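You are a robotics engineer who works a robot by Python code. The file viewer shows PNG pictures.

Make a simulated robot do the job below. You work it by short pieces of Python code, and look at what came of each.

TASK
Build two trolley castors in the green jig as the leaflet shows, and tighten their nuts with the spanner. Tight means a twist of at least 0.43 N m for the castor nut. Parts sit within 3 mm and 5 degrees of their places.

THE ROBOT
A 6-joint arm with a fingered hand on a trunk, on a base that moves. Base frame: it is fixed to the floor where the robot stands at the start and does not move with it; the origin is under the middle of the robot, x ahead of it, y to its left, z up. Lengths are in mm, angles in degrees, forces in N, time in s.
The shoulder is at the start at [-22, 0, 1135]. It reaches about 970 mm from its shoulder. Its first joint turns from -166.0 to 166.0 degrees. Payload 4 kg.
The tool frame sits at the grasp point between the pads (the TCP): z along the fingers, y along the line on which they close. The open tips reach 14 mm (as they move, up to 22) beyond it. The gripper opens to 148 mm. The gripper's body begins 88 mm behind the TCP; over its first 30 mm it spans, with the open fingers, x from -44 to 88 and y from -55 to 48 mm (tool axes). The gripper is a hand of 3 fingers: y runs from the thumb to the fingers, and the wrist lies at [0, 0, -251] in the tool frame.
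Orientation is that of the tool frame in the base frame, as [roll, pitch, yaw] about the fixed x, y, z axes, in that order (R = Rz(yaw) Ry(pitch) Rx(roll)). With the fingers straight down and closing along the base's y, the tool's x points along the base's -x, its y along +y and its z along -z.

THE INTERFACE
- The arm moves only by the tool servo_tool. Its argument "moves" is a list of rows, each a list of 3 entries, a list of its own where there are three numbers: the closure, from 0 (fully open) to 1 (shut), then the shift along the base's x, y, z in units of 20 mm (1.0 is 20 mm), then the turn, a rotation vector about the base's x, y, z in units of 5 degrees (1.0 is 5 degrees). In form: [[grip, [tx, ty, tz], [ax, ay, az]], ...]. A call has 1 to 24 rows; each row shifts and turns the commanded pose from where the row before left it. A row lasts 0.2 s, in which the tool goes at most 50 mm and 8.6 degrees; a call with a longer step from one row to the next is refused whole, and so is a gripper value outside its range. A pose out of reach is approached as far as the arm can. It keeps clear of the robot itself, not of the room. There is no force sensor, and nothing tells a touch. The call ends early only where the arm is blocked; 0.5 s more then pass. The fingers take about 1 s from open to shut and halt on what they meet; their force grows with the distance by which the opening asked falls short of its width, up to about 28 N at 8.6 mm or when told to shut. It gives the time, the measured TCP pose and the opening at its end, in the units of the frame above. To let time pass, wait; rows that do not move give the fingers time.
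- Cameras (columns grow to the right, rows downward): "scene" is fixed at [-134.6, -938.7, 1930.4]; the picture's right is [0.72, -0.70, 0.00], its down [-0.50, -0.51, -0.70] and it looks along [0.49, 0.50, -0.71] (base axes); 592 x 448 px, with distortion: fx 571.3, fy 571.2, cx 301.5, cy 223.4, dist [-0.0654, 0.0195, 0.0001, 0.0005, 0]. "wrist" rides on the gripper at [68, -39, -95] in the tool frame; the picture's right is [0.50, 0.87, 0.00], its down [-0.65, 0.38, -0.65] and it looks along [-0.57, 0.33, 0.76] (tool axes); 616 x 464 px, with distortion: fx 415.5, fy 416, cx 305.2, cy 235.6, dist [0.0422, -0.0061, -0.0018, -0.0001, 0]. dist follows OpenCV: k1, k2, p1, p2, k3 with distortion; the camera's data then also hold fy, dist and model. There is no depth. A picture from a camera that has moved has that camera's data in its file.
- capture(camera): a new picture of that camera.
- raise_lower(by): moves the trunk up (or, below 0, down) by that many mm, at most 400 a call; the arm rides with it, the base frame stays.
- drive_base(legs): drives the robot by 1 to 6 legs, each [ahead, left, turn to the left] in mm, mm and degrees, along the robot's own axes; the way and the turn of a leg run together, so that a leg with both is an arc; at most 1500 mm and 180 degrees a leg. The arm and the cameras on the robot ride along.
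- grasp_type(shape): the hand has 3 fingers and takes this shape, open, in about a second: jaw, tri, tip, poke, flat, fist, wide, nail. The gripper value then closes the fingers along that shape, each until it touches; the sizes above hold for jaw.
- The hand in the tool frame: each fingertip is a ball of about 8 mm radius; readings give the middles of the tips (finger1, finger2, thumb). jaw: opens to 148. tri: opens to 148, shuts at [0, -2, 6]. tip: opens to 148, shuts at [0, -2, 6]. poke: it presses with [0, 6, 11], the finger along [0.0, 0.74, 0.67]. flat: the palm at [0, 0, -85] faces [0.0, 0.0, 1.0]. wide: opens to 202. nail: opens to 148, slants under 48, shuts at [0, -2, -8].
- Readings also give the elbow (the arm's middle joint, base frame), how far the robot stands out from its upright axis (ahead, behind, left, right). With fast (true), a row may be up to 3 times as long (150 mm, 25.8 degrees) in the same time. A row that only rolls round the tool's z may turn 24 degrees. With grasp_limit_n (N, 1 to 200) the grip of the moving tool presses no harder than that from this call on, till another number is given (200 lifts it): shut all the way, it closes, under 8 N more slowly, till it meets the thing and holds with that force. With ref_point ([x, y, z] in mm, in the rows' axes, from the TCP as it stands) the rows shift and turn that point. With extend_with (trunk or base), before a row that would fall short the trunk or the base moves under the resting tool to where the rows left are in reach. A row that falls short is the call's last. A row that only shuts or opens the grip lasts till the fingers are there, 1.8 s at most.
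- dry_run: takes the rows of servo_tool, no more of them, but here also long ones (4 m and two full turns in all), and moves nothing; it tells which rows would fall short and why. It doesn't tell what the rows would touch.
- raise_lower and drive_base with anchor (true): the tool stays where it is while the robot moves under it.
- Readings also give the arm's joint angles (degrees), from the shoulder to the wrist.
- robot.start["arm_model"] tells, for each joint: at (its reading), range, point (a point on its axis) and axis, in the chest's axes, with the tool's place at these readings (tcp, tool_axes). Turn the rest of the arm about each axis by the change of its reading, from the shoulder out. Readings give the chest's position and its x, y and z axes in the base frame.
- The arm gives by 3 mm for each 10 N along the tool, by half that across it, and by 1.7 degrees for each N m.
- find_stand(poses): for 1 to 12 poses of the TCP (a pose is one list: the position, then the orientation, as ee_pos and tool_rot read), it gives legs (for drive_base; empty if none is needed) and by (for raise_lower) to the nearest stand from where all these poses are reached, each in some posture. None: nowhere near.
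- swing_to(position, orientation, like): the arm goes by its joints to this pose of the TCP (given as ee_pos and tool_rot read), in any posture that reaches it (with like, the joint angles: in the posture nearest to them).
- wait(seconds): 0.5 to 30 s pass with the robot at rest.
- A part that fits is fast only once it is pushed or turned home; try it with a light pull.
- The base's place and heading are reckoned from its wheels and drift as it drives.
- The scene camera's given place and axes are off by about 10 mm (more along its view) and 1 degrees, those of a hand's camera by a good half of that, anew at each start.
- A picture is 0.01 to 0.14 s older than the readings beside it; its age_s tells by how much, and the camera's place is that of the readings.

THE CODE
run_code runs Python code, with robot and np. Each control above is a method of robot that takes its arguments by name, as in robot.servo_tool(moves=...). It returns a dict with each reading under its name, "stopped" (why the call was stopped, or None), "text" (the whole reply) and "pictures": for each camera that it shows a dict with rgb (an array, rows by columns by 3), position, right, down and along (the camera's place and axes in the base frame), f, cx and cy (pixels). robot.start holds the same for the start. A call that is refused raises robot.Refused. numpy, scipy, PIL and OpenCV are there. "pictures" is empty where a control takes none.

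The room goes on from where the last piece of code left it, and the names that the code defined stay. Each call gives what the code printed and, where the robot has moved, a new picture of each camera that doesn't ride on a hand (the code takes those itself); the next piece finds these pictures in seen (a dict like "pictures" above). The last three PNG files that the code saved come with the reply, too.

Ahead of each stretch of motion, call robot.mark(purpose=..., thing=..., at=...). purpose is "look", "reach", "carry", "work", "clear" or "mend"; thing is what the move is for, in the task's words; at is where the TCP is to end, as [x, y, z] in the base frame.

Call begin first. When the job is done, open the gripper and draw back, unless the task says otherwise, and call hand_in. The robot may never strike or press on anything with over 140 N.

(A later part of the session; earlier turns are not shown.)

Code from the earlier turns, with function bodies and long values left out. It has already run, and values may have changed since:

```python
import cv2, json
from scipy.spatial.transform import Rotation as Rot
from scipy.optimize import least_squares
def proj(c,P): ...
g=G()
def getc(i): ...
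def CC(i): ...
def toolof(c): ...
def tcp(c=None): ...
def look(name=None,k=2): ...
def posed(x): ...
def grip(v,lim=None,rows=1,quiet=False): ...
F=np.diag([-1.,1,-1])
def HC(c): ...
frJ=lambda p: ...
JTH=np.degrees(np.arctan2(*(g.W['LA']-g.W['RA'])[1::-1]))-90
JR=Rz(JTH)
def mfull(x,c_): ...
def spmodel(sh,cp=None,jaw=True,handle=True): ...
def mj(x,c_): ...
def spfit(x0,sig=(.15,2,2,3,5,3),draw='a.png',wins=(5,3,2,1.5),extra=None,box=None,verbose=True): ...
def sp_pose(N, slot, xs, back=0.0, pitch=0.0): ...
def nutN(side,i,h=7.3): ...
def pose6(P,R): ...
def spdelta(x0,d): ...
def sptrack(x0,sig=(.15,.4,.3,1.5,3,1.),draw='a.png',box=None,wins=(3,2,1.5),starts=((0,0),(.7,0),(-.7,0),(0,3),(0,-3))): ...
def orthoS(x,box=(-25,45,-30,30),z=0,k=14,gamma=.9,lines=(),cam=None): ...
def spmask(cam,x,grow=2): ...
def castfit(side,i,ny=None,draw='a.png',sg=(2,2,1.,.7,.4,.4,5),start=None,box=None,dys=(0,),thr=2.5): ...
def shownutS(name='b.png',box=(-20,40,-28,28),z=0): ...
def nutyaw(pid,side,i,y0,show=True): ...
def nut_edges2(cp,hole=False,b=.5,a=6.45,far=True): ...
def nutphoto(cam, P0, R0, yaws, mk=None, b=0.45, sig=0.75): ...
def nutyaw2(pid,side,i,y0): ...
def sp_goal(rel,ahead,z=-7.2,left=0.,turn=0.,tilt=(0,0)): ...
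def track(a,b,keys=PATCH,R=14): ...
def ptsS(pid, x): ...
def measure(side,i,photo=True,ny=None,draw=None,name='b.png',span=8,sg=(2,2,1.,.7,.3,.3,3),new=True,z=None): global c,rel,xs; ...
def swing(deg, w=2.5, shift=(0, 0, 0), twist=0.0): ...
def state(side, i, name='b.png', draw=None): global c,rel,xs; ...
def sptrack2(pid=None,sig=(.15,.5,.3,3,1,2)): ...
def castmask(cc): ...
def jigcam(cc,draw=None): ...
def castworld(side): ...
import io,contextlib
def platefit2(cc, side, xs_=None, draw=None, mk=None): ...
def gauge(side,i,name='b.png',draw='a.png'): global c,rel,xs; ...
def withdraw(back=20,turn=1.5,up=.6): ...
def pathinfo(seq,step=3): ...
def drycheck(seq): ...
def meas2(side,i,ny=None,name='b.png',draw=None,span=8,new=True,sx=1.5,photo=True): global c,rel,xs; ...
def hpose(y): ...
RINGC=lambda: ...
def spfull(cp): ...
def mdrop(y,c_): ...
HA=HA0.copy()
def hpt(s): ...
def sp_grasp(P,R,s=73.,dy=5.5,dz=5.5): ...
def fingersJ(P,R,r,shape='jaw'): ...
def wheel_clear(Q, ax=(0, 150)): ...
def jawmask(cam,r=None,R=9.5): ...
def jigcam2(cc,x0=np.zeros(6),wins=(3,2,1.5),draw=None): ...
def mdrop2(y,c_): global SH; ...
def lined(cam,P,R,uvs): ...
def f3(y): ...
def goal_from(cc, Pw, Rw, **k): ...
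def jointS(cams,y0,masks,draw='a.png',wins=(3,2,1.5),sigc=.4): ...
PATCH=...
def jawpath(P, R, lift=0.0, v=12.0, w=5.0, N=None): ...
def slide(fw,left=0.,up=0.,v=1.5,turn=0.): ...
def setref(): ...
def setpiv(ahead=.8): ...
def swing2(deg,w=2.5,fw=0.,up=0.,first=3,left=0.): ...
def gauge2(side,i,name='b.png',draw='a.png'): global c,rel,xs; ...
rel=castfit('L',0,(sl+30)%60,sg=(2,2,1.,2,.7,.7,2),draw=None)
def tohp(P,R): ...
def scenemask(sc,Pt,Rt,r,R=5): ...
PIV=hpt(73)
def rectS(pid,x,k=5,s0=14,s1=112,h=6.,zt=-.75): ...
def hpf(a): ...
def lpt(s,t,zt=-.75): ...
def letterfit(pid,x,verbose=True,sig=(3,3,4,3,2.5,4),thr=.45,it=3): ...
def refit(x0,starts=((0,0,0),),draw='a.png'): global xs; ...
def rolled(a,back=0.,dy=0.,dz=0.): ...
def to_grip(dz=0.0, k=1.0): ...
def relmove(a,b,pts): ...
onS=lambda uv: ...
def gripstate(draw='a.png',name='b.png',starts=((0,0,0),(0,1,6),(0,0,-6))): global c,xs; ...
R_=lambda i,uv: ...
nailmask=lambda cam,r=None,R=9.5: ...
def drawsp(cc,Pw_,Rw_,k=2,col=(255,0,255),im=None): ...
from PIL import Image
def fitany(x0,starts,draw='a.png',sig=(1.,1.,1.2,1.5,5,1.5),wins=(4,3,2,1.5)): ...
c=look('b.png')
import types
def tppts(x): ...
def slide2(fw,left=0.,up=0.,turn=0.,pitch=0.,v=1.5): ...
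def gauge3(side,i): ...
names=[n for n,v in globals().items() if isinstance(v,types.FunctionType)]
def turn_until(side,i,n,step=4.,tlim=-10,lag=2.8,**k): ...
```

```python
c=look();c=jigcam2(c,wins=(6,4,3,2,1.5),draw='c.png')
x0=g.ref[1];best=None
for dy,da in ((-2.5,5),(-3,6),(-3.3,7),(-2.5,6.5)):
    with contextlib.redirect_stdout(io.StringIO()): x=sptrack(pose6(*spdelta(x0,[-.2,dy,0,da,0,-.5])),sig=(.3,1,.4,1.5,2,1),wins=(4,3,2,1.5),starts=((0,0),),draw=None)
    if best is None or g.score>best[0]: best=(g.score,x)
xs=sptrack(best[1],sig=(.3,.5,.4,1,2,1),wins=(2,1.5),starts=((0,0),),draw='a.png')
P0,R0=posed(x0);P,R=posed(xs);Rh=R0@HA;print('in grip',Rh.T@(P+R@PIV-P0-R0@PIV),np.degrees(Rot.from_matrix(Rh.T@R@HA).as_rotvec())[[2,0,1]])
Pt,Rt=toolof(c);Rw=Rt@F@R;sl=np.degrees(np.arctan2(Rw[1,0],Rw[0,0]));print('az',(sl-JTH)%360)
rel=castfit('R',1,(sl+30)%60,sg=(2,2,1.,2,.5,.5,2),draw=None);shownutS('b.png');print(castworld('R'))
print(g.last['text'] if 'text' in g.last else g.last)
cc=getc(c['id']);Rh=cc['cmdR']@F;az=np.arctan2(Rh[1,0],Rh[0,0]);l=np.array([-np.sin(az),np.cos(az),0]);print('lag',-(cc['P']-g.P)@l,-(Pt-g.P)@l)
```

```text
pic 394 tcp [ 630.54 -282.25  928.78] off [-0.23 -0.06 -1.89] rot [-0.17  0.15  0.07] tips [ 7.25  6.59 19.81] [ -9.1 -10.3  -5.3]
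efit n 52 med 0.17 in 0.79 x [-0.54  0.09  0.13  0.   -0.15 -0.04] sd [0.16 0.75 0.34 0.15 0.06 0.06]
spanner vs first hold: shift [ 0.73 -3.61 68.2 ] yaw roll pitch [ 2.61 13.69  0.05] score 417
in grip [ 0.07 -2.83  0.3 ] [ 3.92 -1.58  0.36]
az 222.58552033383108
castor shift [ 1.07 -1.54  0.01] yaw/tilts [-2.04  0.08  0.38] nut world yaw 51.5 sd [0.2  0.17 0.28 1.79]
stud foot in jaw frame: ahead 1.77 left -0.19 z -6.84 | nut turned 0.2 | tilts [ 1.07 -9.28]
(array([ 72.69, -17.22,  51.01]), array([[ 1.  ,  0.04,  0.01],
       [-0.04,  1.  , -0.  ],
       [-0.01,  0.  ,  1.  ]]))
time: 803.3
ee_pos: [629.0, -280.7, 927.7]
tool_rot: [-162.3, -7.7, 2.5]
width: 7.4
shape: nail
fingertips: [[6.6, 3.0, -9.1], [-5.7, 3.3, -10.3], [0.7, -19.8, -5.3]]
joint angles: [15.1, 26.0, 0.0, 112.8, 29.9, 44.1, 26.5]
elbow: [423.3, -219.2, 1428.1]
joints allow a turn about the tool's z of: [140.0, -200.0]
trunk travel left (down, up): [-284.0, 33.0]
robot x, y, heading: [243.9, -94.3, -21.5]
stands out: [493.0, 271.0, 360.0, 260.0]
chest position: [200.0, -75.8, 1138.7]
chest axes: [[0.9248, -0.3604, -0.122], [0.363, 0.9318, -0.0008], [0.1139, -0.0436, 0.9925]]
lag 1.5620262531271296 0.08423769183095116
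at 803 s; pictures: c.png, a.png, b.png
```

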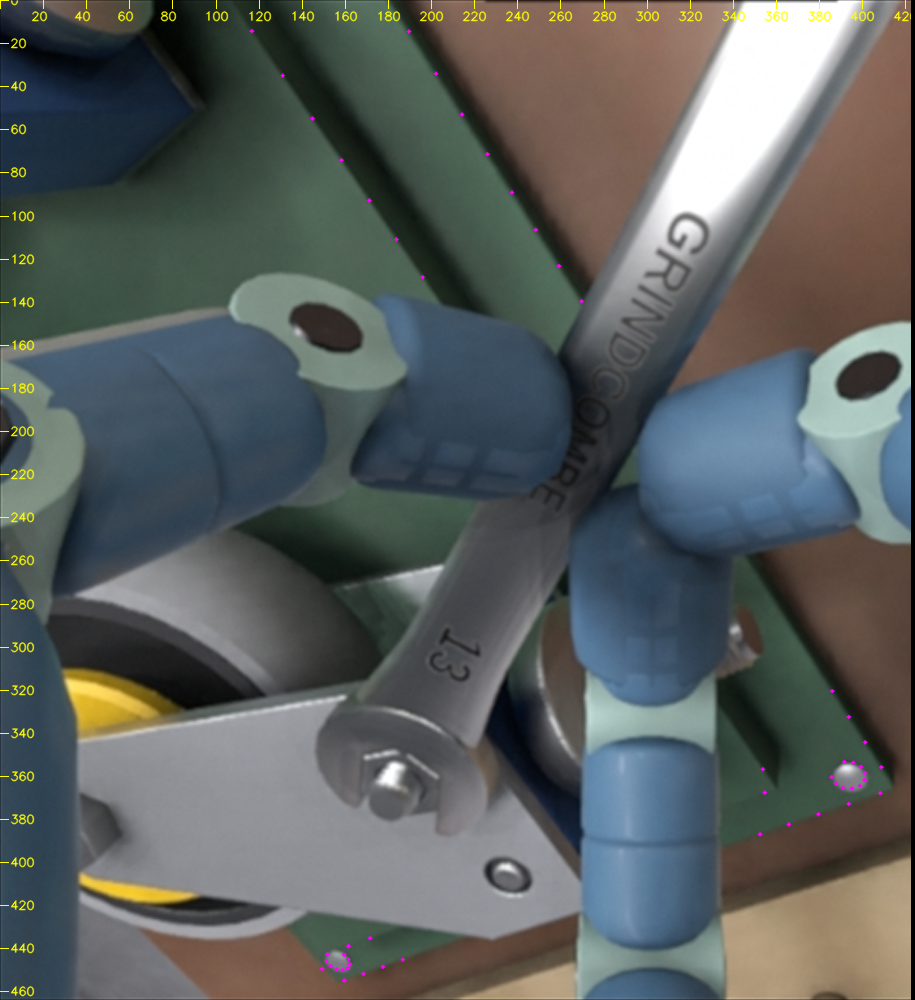

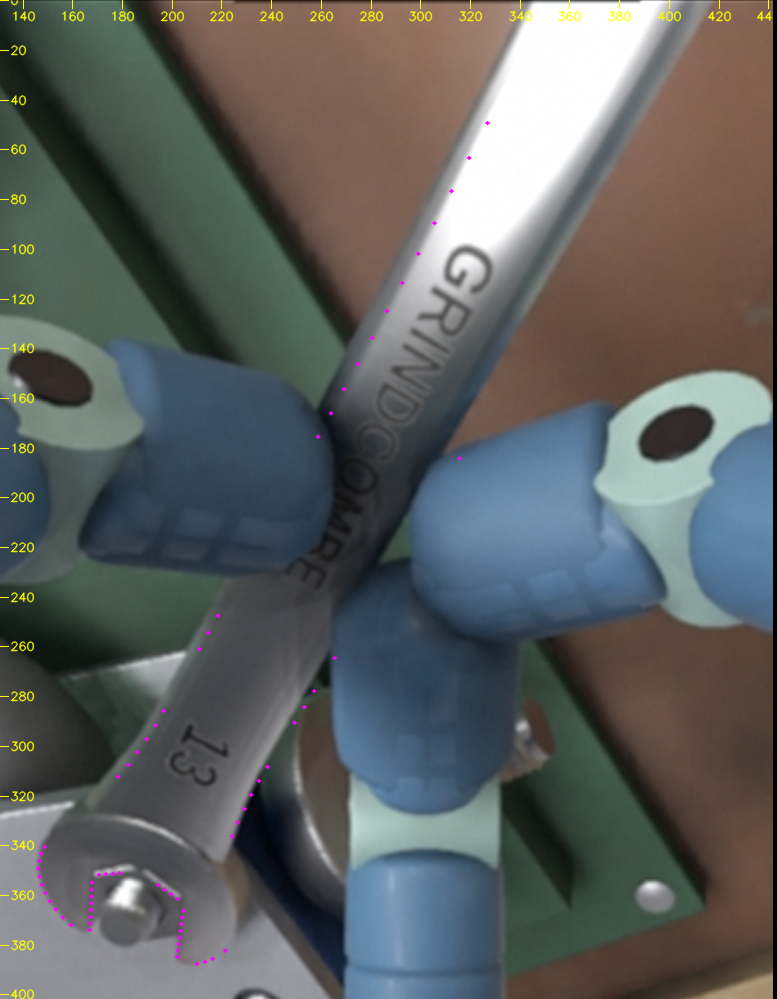

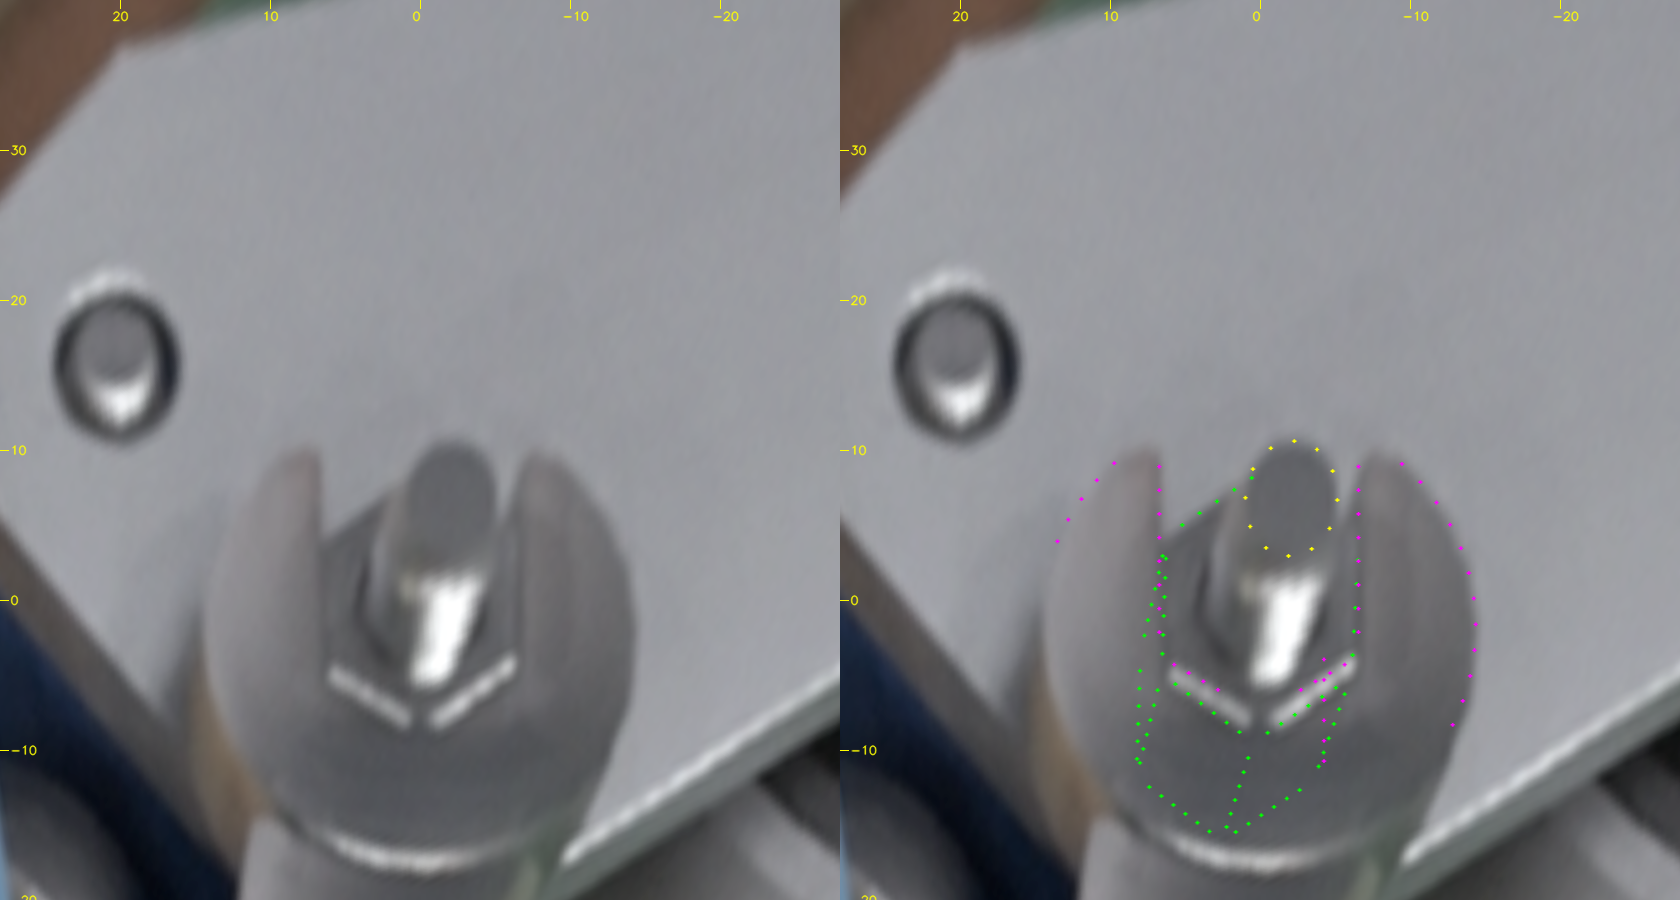

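```python
ck,xk=c,xs.copy();rows=[]
hs=[h for h in g.hist if h[:2]==('R',1)];ids=list(range(373,394))
Nw=frJ(np.array([72.6,-16.6,50.7]))
for i in range(369,395):
    c=CC(i);cc=getc(i)
    if i in ids[:-1]: h=hs[ids.index(i)];xs=pose6(*spdelta(g.ref[1],h[8:14]))
    elif i<373: xs=g.ref[1]
    else: xs=xk
    Rw=toolof(c)[1]@F@posed(xs)[1];sl=np.degrees(np.arctan2(Rw[1,0],Rw[0,0]))
    with contextlib.redirect_stdout(io.StringIO()): castfit('R',1,(sl+30)%60,sg=(2,2,1.,2,.5,.5,2),draw=None);t=track(369,i,['thumbpin'],R=20)
    S,Rc,a=g.cast;Rt=cc['R'];Rh=Rt@F;Rc_=cc['cmdR']@F;az=np.arctan2(Rc_[1,0],Rc_[0,0]);l=np.array([-np.sin(az),np.cos(az),0]);f_=np.array([np.cos(az),np.sin(az),0])
    # slide along the view ray to the plate's known height
    cp=HC(c)['position'];d=S-cp;Pn=tcp(cc)[0];k=(Nw[2]-(cc['cmdP'][2]-2.6)-(Rh@cp)[2])/(Rh@d)[2];S2=cp+k*d
    e=Nw-Rh@S-cc['cmdP'];e2=Nw-Rh@S2-cc['cmdP']
    rows.append((i,-e@l,-e2@l,t['thumbpin'][0]))
    print(i,'az %.1f'%((np.degrees(az)-JTH)%360),'S',S.round(2),'lag %.2f %.2f fwd %.2f %.2f up %.1f thumb %.1f'%(-e@l,-e2@l,e@f_,e2@f_,e[2],t['thumbpin'][0]),'castor yaw %.1f'%np.degrees(Rot.from_matrix(JR.T@Rh@Rc).as_rotvec())[2])
c,xs=ck,xk
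```

```text
369 az 281.0 S [93.78  3.9  -0.75] lag -0.28 -0.28 fwd 1.60 1.63 up -2.6 thumb -0.0 castor yaw -1.2
370 az 282.4 S [87.72  0.33  1.12] lag -0.05 -0.14 fwd 1.11 2.67 up -1.3 thumb 0.0 castor yaw -1.2
371 az 282.9 S [80.71 -2.33  1.4 ] lag -0.57 -0.58 fwd 1.27 1.46 up -2.4 thumb -0.0 castor yaw -1.2
372 az 282.8 S [74.48 -4.37 -0.03] lag -1.11 -1.10 fwd 0.27 -0.22 up -3.0 thumb -0.1 castor yaw -1.5
373 az 278.8 S [75.58 -3.7  -0.35] lag -0.68 -0.68 fwd 0.36 0.57 up -2.4 thumb -0.4 castor yaw -2.5
374 az 274.8 S [75.54 -2.99 -0.26] lag -0.26 -0.26 fwd 0.28 0.49 up -2.4 thumb -0.9 castor yaw -2.6
375 az 270.8 S [76.06 -3.5  -0.41] lag -0.94 -0.95 fwd -0.32 0.40 up -1.9 thumb -0.3 castor yaw -2.5
376 az 266.8 S [75.87 -2.48 -0.03] lag 0.02 0.00 fwd -0.31 0.02 up -2.3 thumb -1.1 castor yaw -2.4
377 az 262.8 S [75.97 -2.31 -0.37] lag 0.07 0.04 fwd -0.51 0.39 up -1.8 thumb -1.3 castor yaw -2.8
378 az 258.8 S [75.86 -2.44 -0.43] lag -0.31 -0.33 fwd -0.58 0.03 up -2.0 thumb -1.5 castor yaw -2.4
379 az 254.8 S [75.72 -1.96  0.35] lag 0.14 0.13 fwd -0.63 -0.11 up -2.1 thumb -1.7 castor yaw -2.8
380 az 250.8 S [75.86 -1.96  1.29] lag 1.09 1.10 fwd -0.81 -1.20 up -3.0 thumb -2.0 castor yaw -2.6
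381 az 246.8 S [76.17 -1.42  0.48] lag 1.34 1.31 fwd -1.12 -0.59 up -2.1 thumb -2.2 castor yaw -3.0
382 az 242.8 S [73.45 -3.29  1.72] lag 0.23 0.26 fwd 1.27 -0.09 up -3.9 thumb -2.8 castor yaw -2.5
383 az 238.8 S [73.22 -2.63  2.4 ] lag 0.78 0.86 fwd 1.32 -0.82 up -4.6 thumb -3.0 castor yaw -2.4
384 az 234.8 S [73.14 -2.21  1.85] lag 0.91 0.97 fwd 1.36 -0.38 up -4.2 thumb -3.2 castor yaw -2.4
385 az 230.8 S [73.56 -1.96  1.84] lag 1.29 1.33 fwd 0.90 -0.10 up -3.5 thumb -3.2 castor yaw -1.9
386 az 226.8 S [73.43 -3.02  1.45] lag 0.19 0.22 fwd 0.92 -0.20 up -3.6 thumb -3.3 castor yaw -1.9
387 az 222.8 S [73.35 -2.18  1.8 ] lag 0.87 0.92 fwd 0.88 -0.46 up -3.8 thumb -4.2 castor yaw -2.2
388 az 219.8 S [73.77 -3.23  1.02] lag 0.17 0.19 fwd 0.44 -0.39 up -3.4 thumb -3.7 castor yaw -2.3
389 az 216.8 S [73.58 -2.41  1.95] lag 1.00 1.06 fwd 0.48 -1.07 up -4.0 thumb -5.1 castor yaw -1.9
390 az 213.8 S [73.44 -2.47  1.37] lag 0.81 0.86 fwd 0.60 -0.69 up -3.8 thumb -4.2 castor yaw -2.2
391 az 210.8 S [73.43 -2.77  1.43] lag 0.57 0.61 fwd 0.55 -0.60 up -3.7 thumb -3.9 castor yaw -1.6
392 az 207.8 S [75.06 -1.99  0.87] lag 1.06 1.08 fwd -1.07 -1.59 up -3.1 thumb -5.9 castor yaw -1.9
393 az 203.8 S [73.66 -2.77  0.18] lag 0.69 0.68 fwd 0.32 0.50 up -2.4 thumb -13.0 castor yaw -2.0
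394 az 203.8 S [73.67 -2.73  0.17] lag 0.72 0.71 fwd 0.31 0.51 up -2.4 thumb -13.1 castor yaw -2.1
at 803 s; pictures: none, as the robot has not moved
```

```python
sel=[364,294,281,290,273,366,367,368,369,392,394,297,298,301,322,326]
ims=[]
for i in sel:
    im=CC(i)['rgb'][120:290,0:290].astype(np.float32);im=(255*(im/255)**.8).astype(np.uint8);im=cv2.resize(im,None,fx=1.6,fy=1.6,interpolation=cv2.INTER_CUBIC);cv2.putText(im,str(i),(5,20),0,.7,(255,255,0),2);ims.append(im)
Image.fromarray(np.vstack([np.hstack(ims[k:k+4]) for k in range(0,16,4)])).save('a.png')
```

```text
at 803 s; pictures: a.png
```

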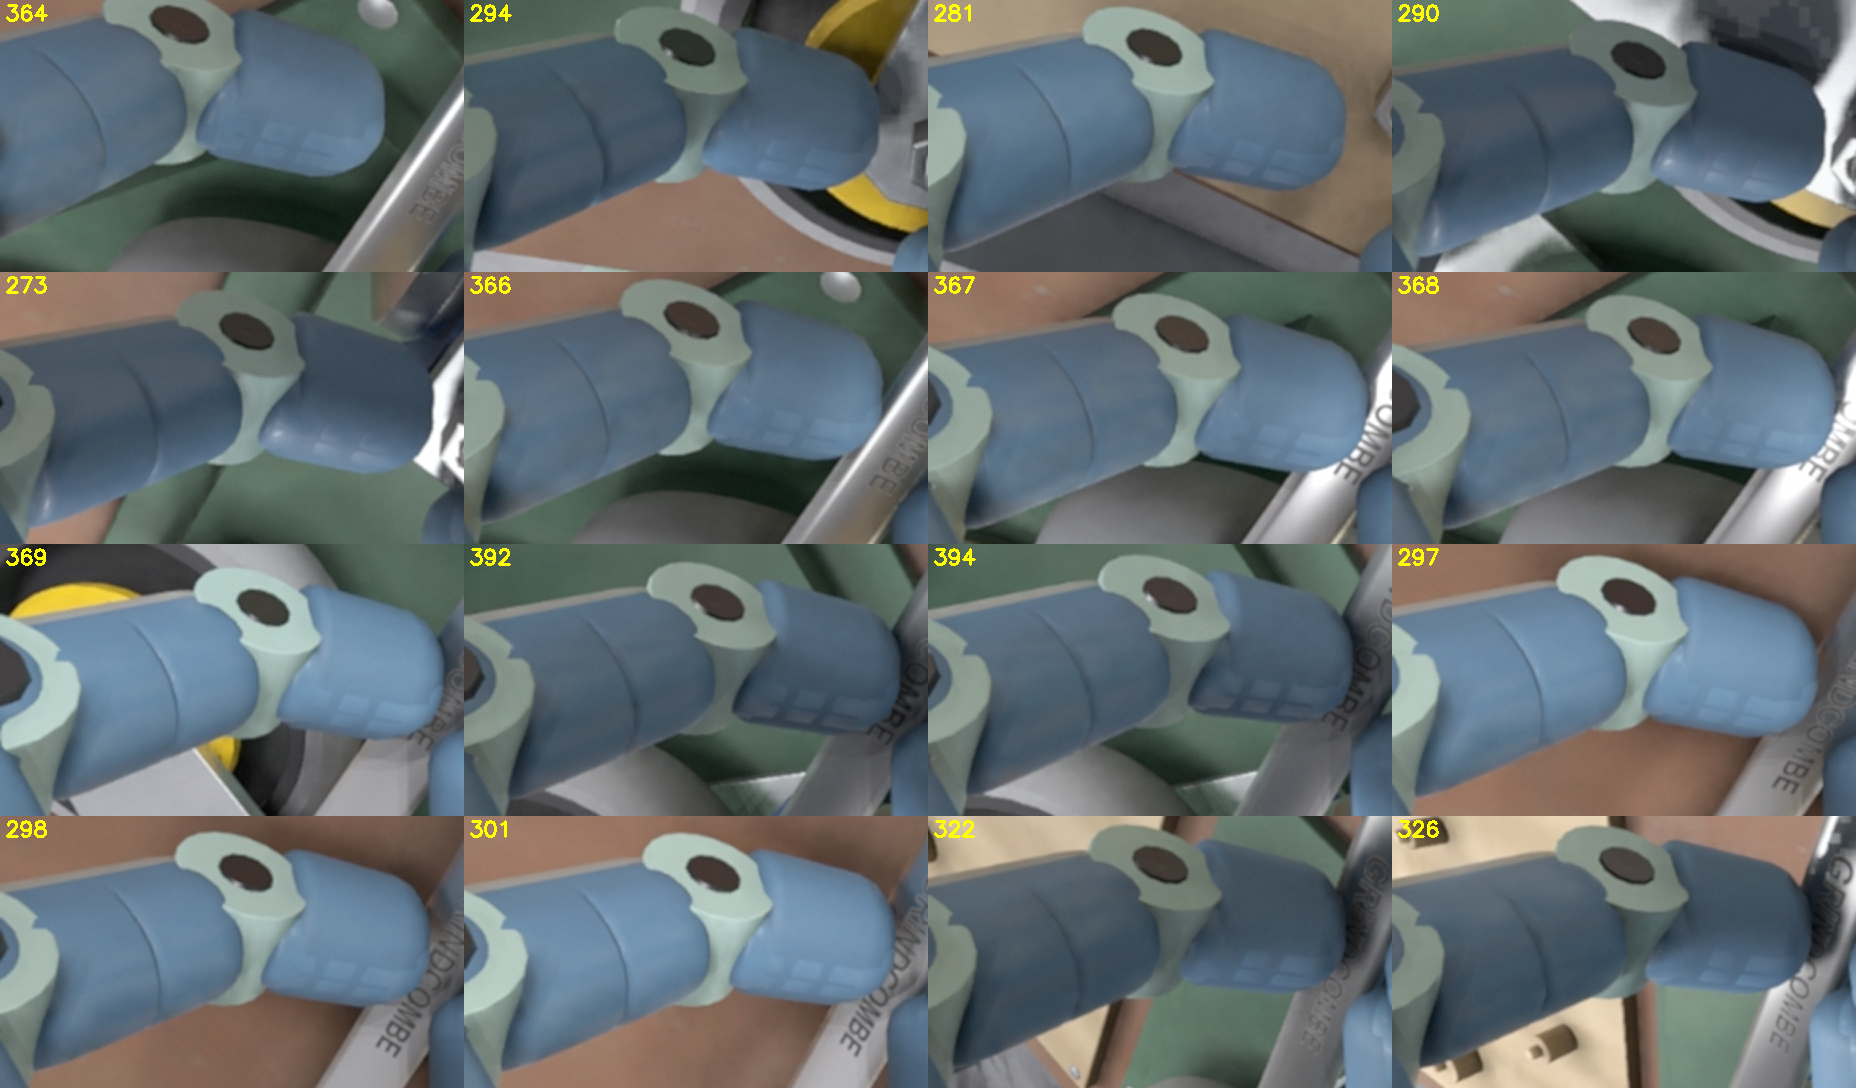

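```python
def thumbfeat(i):
    im=CC(i)['rgb'].astype(np.float32)+1;r,g_,b=im.transpose(2,0,1)
    gr=np.clip(((g_-b)/(g_+b)+.12)/.12,0,1)   # pale green joints against the blue links
    L=cv2.GaussianBlur(im.mean(2),(0,0),.7)
    rt=np.hypot(*CC(i)['tips'][2][:2]);x0=int(112+(25.6-rt)*5.3);y0=int(135+(25.6-rt)*2.6)
    W=L[y0-14:y0+14,x0-18:x0+26];Ws=cv2.GaussianBlur(W,(0,0),4);j,k=np.unravel_index(Ws.argmin(),Ws.shape);cy,cx=y0-14+j,x0-18+k
    for _ in range(3):
        yy,xx=np.mgrid[cy-16:cy+17,cx-23:cx+24];W=L[cy-16:cy+17,cx-23:cx+24];u=(xx-cx)*.93+(yy-cy)*.37;v=-(xx-cx)*.37+(yy-cy)*.93;e=np.hypot(u/18,v/11.5)
        lo=np.median(W[e<.6]);hi=np.median(W[(e>1.1)&(e<1.3)]);m=((W<.5*(lo+hi))&(e<1.3)).astype(np.uint8);cs,_=cv2.findContours(m,cv2.RETR_EXTERNAL,cv2.CHAIN_APPROX_NONE);h=cv2.convexHull(max(cs,key=len));M=cv2.moments(h);px,py=M['m10']/M['m00']+cx-23,M['m01']/M['m00']+cy-16;cx,cy=int(round(px)),int(round(py))
    # right edge of the middle joint's ring
    yr=int(py+48);prof=gr[yr-6:yr+7,:90].mean(0);ks=np.where((prof[:-1]>=.5)&(prof[1:]<.5))[0];xm=ks[0]+(prof[ks[0]]-.5)/(prof[ks[0]]-prof[ks[0]+1]) if len(ks) else np.nan
    return px,py,xm
free=[294,281,282,265,266,264,290,291,289,288,287,280,273,272,271,274]
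Tf=np.array([thumbfeat(i) for i in free]);print(Tf.round(1))
ok=np.isfinite(Tf[:,2]);py_=np.polyfit(Tf[:,0],Tf[:,1],1);pm_=np.polyfit(Tf[ok,0],Tf[ok,2],1)
for i in free+[262,267,275,283,292,366,367,368,369,372,376,380,384,388,390,392,393,394,297,298,299,300,301,310,316,318,319,320,321,322,323,324,325,326,327,328]:
    try: t=thumbfeat(i);print(i,np.round(t,1),'dy %.2f dm %.2f'%(t[1]-np.polyval(py_,t[0]),t[2]-np.polyval(pm_,t[0])),CC(i)['tips'][2])
    except Exception as e: print(i,e)
```

```text
[[139.5 149.2  20.3]
 [141.2 149.3  22.8]
 [141.2 149.3  22.6]
 [141.  149.2  22.9]
 [141.1 149.2  23.1]
 [145.3 151.9  25.5]
 [153.9 157.4  33.3]
 [152.6 155.8  33.7]
 [149.3 154.4  30.2]
 [154.2 156.3  36.3]
 [148.9 154.   29.8]
 [149.  153.6  30.9]
 [153.9 156.8  34.7]
 [150.3 155.3  30.6]
 [146.3 152.7  27.6]
 [153.5 155.5   0.9]]
294 [139.5 149.2  20.3] dy 0.59 dm -2.22 [1.0, -21.2, -8.1]
281 [141.2 149.3  22.8] dy -0.25 dm -0.63 [-0.5, -20.9, -8.2]
282 [141.2 149.3  22.6] dy -0.21 dm -0.75 [-0.5, -20.9, -8.2]
265 [141.  149.2  22.9] dy -0.28 dm -0.42 [0.2, -21.3, -7.6]
266 [141.1 149.2  23.1] dy -0.34 dm -0.20 [0.2, -21.3, -7.6]
264 [145.3 151.9  25.5] dy 0.07 dm 0.03 [-0.5, -20.1, -8.4]
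290 [153.9 157.4  33.3] dy 0.80 dm 3.61 [0.6, -18.9, -8.2]
291 [152.6 155.8  33.7] dy -0.17 dm 4.59 [0.3, -19.3, -7.6]
289 [149.3 154.4  30.2] dy 0.30 dm 2.77 [-0.4, -17.5, -8.4]
288 [154.2 156.3  36.3] dy -0.48 dm 6.43 [-1.1, -18.6, -8.2]
287 [148.9 154.   29.8] dy 0.12 dm 2.53 [0.3, -18.8, -8.1]
280 [149.  153.6  30.9] dy -0.28 dm 3.61 [0.4, -18.5, -8.3]
273 [153.9 156.8  34.7] dy 0.10 dm 4.99 [-0.1, -18.1, -9.4]
272 [150.3 155.3  30.6] dy 0.61 dm 2.62 [-0.5, -18.8, -9.2]
271 [146.3 152.7  27.6] dy 0.31 dm 1.67 [0.3, -18.6, -7.8]
274 [153.5 155.5   0.9] dy -0.87 dm -28.62 [-0.2, -18.8, -7.1]
262 [185.8 169.1  39.4] dy -5.40 dm -6.34 [-0.5, -12.1, -8.6]
267 [182.8 169.   34.4] dy -3.88 dm -9.83 [0.0, -12.2, -10.0]
275 [183.8 169.7  33.1] dy -3.73 dm -11.58 [0.5, -11.8, -9.1]
283 [181.6 168.   34.6] dy -4.15 dm -8.97 [0.1, -11.7, -8.9]
292 [183.5 170.1  33.3] dy -3.20 dm -11.29 [0.0, -12.0, -9.2]
366 [142.  149.5  24.2] dy -0.56 dm 0.39 [-0.1, -21.3, -6.9]
367 [158.5 158.5   5.2] dy -0.69 dm -26.87 [0.4, -16.7, -8.2]
368 [163.5 159.4  15.4] dy -2.64 dm -19.16 [0.4, -15.8, -6.9]
369 [164.3 159.3  15.9] dy -3.20 dm -19.10 [0.6, -17.2, -6.7]
372 [164. 159.  16.] dy -3.31 dm -18.85 [0.6, -17.2, -6.7]
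376 [163.3 158.6  15.8] dy -3.28 dm -18.68 [0.6, -17.2, -6.7]
380 [162.3 158.   14.5] dy -3.37 dm -19.44 [0.6, -17.2, -6.7]
384 [161.5 157.7  14.3] dy -3.19 dm -19.26 [0.6, -17.2, -6.7]
388 [160.9 157.4  13.3] dy -3.20 dm -20.01 [0.6, -17.2, -6.7]
390 [160.1 157.1  12. ] dy -3.09 dm -20.87 [0.5, -17.0, -7.4]
392 [158.7 156.4  10.5] dy -2.95 dm -21.65 [0.3, -17.5, -7.3]
393 [151.2 151.8   5.6] dy -3.38 dm -22.77 [0.7, -19.8, -5.3]
394 [151.2 151.7   5.5] dy -3.49 dm -22.85 [0.7, -19.8, -5.3]
297 [147.7 152.6  29.1] dy -0.57 dm 2.49 [0.1, -19.0, -7.4]
298 [153.5 154.9   2.1] dy -1.54 dm -27.46 [-0.2, -19.1, -7.6]
299 [154.1 155.2   2.9] dy -1.54 dm -26.91 [-0.2, -19.1, -7.6]
300 [155.6 155.7   5.1] dy -1.89 dm -25.55 [0.4, -19.4, -6.0]
301 [155.6 155.7   4.8] dy -1.88 dm -25.80 [0.4, -19.4, -6.0]
310 [155.3 155.7   6. ] dy -1.79 dm -24.46 [0.4, -19.4, -6.0]
316 [154.7 155.1  40.7] dy -2.03 dm 10.59 [0.4, -19.4, -6.0]
318 [151.7 153.6  38.3] dy -1.85 dm 9.70 [-0.1, -19.9, -6.6]
319 [148.4 151.7  34.9] dy -1.83 dm 7.93 [-0.3, -20.0, -5.1]
320 [150.3 153.   36.7] dy -1.64 dm 8.80 [-0.1, -19.6, -6.0]
321 [149.2 152.2  35.9] dy -1.80 dm 8.53 [0.4, -20.1, -4.8]
322 [145.2 150.4  30.8] dy -1.43 dm 5.36 [-0.3, -20.4, -4.7]
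323 [147.9 151.8  33.2] dy -1.47 dm 6.52 [-0.1, -19.5, -6.0]
324 [148.4 151.5  34.4] dy -2.06 dm 7.43 [-0.5, -19.4, -4.9]
325 [148.2 151.5   2.4] dy -1.97 dm -24.53 [-0.5, -19.4, -4.9]
326 [146.6 150.8  32.4] dy -1.77 dm 6.35 [-0.1, -20.7, -4.7]
327 [151.3 153.3   3.7] dy -1.85 dm -24.71 [-0.1, -18.7, -6.1]
328 [155.  155.1   9.3] dy -2.23 dm -21.01 [-0.1, -18.7, -6.1]
at 803 s; pictures: none, as the robot has not moved
```

```python
PATCH['f1mid']=(585,207,26,20);PATCH['f2b']=(304,394,34,10)
for i in (366,367,368,369,376,384,388,390,391,392,393,394):
    with contextlib.redirect_stdout(io.StringIO()): t=track(369,i,['thumbpin','f1pin','f2','f2b'],R=24)
    print(i,' '.join('%s(%.1f %.1f|%.2f)'%(k,*v) for k,v in t.items()))
del PATCH['f1mid']
ims=[]
for i in (367,369,392,394):
    im=CC(i)['rgb'][130:330,220:616].astype(np.float32);im=(255*(im/255)**.7).astype(np.uint8);im=cv2.resize(im,None,fx=2.3,fy=2.3,interpolation=cv2.INTER_CUBIC);cv2.putText(im,str(i),(5,20),0,.7,(255,255,0),2);ims.append(im)
Image.fromarray(np.vstack([np.hstack(ims[:2]),np.hstack(ims[2:])])).save('a.png')
```

```text
366 thumbpin(-22.4 -9.7|0.87) f1pin(23.8 -10.6|0.72) f2(-0.5 8.3|0.66) f2b(0.3 8.7|0.56)
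367 thumbpin(-5.9 -0.7|0.92) f1pin(1.6 0.8|0.78) f2(0.3 3.0|0.69) f2b(0.4 4.0|0.63)
368 thumbpin(-0.8 0.1|0.95) f1pin(0.1 1.3|0.79) f2(0.3 2.0|0.69) f2b(0.5 3.0|0.62)
369 thumbpin(-0.0 0.0|1.00) f1pin(0.0 0.0|1.00) f2(-0.0 0.0|1.00) f2b(-0.0 0.0|1.00)
376 thumbpin(-1.1 -0.7|0.97) f1pin(-0.7 -0.9|0.96) f2(0.7 -1.2|0.95) f2b(1.4 -1.3|0.68)
384 thumbpin(-3.2 -1.7|0.95) f1pin(-2.2 -2.1|0.95) f2(0.3 -2.1|0.95) f2b(-4.5 -2.1|0.63)
388 thumbpin(-3.7 -2.1|0.94) f1pin(-3.2 -1.3|0.94) f2(-0.3 -2.0|0.93) f2b(1.3 -1.7|0.62)
390 thumbpin(-4.2 -2.2|0.90) f1pin(-3.2 -1.8|0.94) f2(-0.4 -2.2|0.88) f2b(5.4 -2.0|0.54)
391 thumbpin(-3.9 -2.1|0.89) f1pin(-3.2 -1.3|0.94) f2(-0.3 -2.2|0.90) f2b(5.3 -1.9|0.53)
392 thumbpin(-5.9 -3.0|0.88) f1pin(-3.9 -2.0|0.95) f2(-1.0 -2.5|0.90) f2b(1.3 -2.1|0.54)
393 thumbpin(-13.0 -7.7|0.84) f1pin(-6.7 -2.2|0.93) f2(-3.1 -2.3|0.89) f2b(0.0 -2.0|0.57)
394 thumbpin(-13.1 -7.7|0.84) f1pin(-6.7 -2.2|0.93) f2(-3.1 -2.3|0.89) f2b(0.0 -2.0|0.56)
at 803 s; pictures: a.png
```

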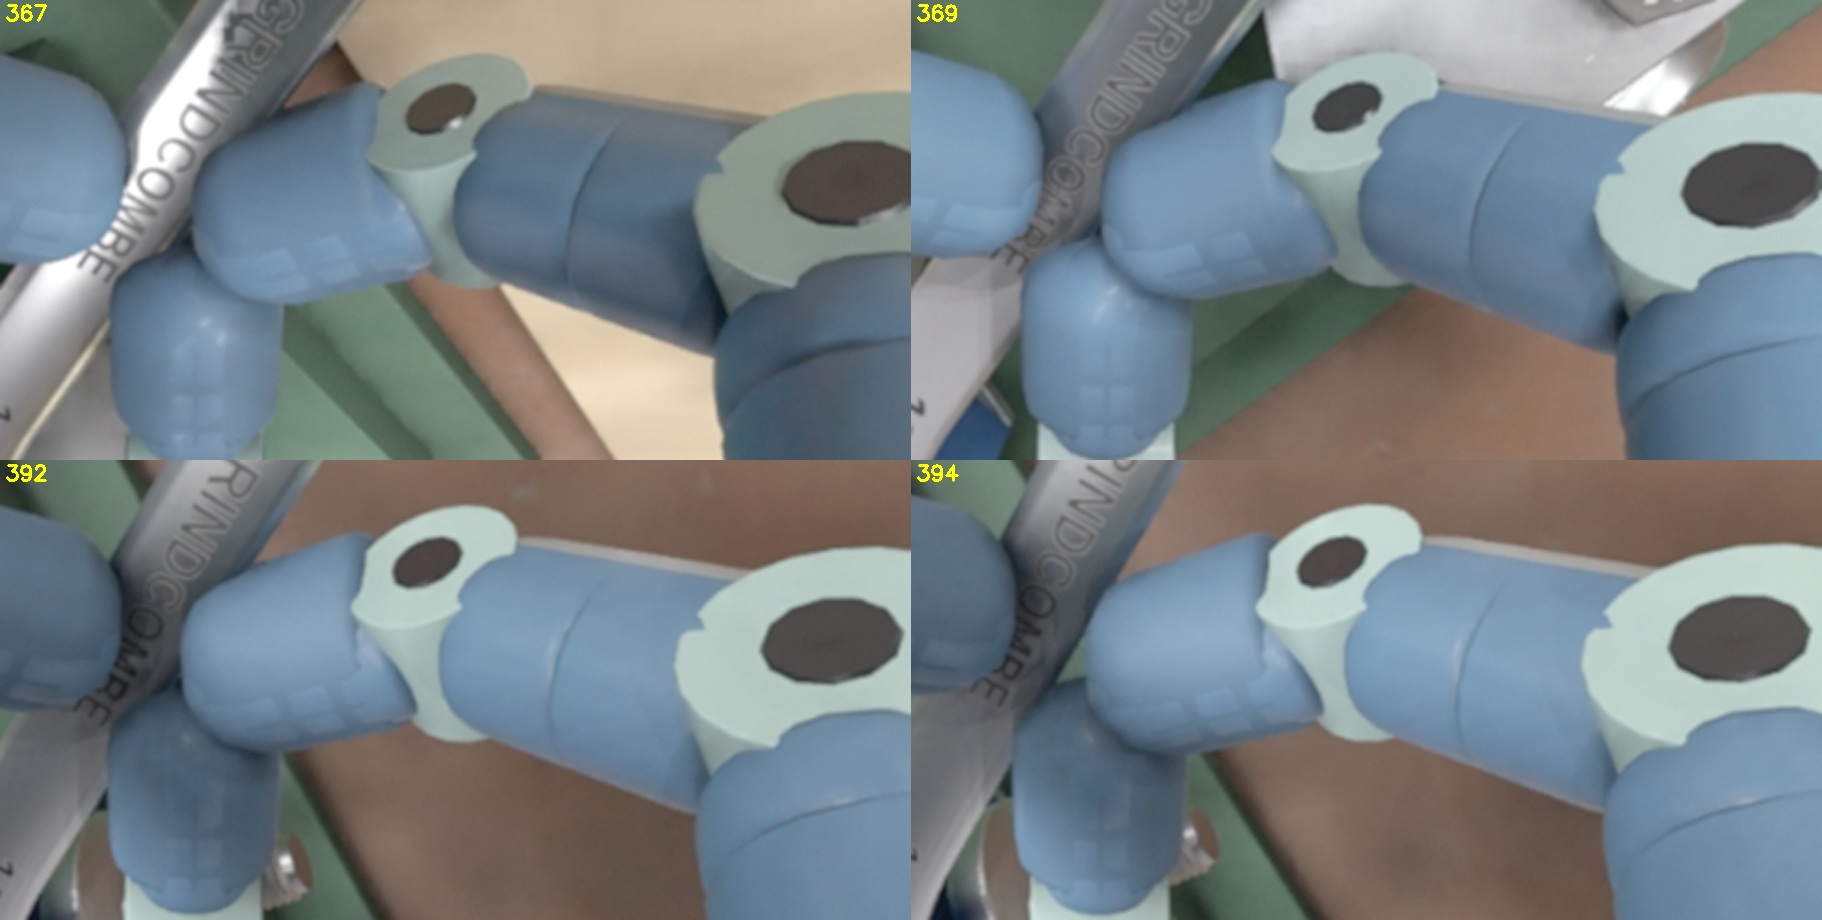

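```python
del PATCH['f2b']
Nw=frJ(np.array([72.6,-16.6,50.7]))
def gauge4(side,i,N=None,draw='a.png'):
    # thumb give, spanner in the grip (jaw edges and handle edges), and the hand's lag from the nut's place in the picture
    global c,xs,rel
    with contextlib.redirect_stdout(io.StringIO()):
        c=look();t=track(g.free,c['id'],['13','G','thumbpin','f1pin','f2'],R=26)
        r,x0,Q=g.ref;t2=track(r,c['id'],['13','G'],R=26);cam=HC(c);K=[k for k in ('13','G') if t2[k][2]>.5];dy=.24*t['thumbpin'][0];sig=np.array([.4,.3,.3,4,1,1.])
        def f(d):
            P,R=spdelta(x0,d);return np.r_[np.concatenate([(proj(cam,(P+R@Q[k])[None])[0]-PATCH[k][:2]-t2[k][:2])/.3 for k in K]+[[]]),(d-[0,dy,0,0,0,0])/sig]
        d=least_squares(f,np.zeros(6),loss='soft_l1').x
        xs=sptrack(pose6(*spdelta(x0,d)),sig=(.3,.6,.3,1.2,2,.7),draw=draw,wins=(3,2,1.5),starts=((0,0),))
        P0,R0=posed(x0);P,R=posed(xs);Rh=R0@HA;dd=np.r_[Rh.T@(P+R@PIV-P0-R0@PIV),np.degrees(Rot.from_matrix(Rh.T@R@HA).as_rotvec())[[2,0,1]]]
        cc=getc(c['id']);Rh=cc['R']@F;Rw=Rh@R;sl=np.degrees(np.arctan2(Rw[1,0],Rw[0,0]));rel=castfit(side,i,(sl+30)%60,sg=(2,2,1.,2,.5,.5,2),draw=None);shownutS('b.png')
    S,Rc,a=g.cast;Rc_=g.R@F;az=np.arctan2(Rc_[1,0],Rc_[0,0]);l=np.array([-np.sin(az),np.cos(az),0]);f_=np.array([np.cos(az),np.sin(az),0]);e=(Nw if N is None else N)-Rh@S-g.P
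    try: tf=thumbfeat(c['id']);bend=tf[1]-np.polyval(py_,tf[0])
    except Exception: bend=np.nan
    h=(side,i,g.swung,(sl-JTH)%360,-e@l,-(.5*(cc['P']+tcp(cc)[0])-g.P)@l,*t['thumbpin'][:2],*dd);g.hist.append(h)
    print(c['id'],'sw %.0f az %.1f lag nut %.1f read %.1f | thumb %.1f %.1f | grip shift %.2f %.2f %.2f yaw %.2f roll %.1f pitch %.1f'%h[2:14],'| nut in jaw %.1f %.1f %.1f | castor yaw %.1f fwd %.1f bend %.1f'%(*rel[:3],np.degrees(Rot.from_matrix(JR.T@Rh@Rc).as_rotvec())[2],e@f_,bend),K,'f1',t['f1pin'][:2].round(1),'f2',t['f2'][:2].round(1));return h
g.free=369
gauge4('R',1,draw='c.png')
q=grip(1.0,20,rows=2,quiet=True);print(q['fingertips'],q['width'])
gauge4('R',1)
```

```text
395 sw 79 az 222.4 lag nut 0.8 read 0.8 | thumb -13.0 -7.7 | grip shift -0.42 -2.97 -0.50 yaw 3.71 roll -3.1 pitch -0.0 | nut in jaw 2.6 0.1 -6.6 | castor yaw -2.1 fwd 0.1 bend -3.5 ['13'] f1 [-6.7 -2.2] f2 [-3.1 -2.3]
[[6.6, 3.0, -9.1], [-5.7, 3.3, -10.3], [0.7, -19.8, -5.3]] 7.6
396 sw 79 az 222.4 lag nut 0.8 read 0.8 | thumb -13.1 -7.8 | grip shift -0.26 -3.01 -0.22 yaw 3.67 roll -3.5 pitch 0.4 | nut in jaw 2.4 0.2 -6.3 | castor yaw -2.0 fwd 0.2 bend -3.5 ['13'] f1 [-7.1 -2.4] f2 [-3.3 -2.2]
at 804 s; pictures: scene, c.png, a.png, b.png
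```

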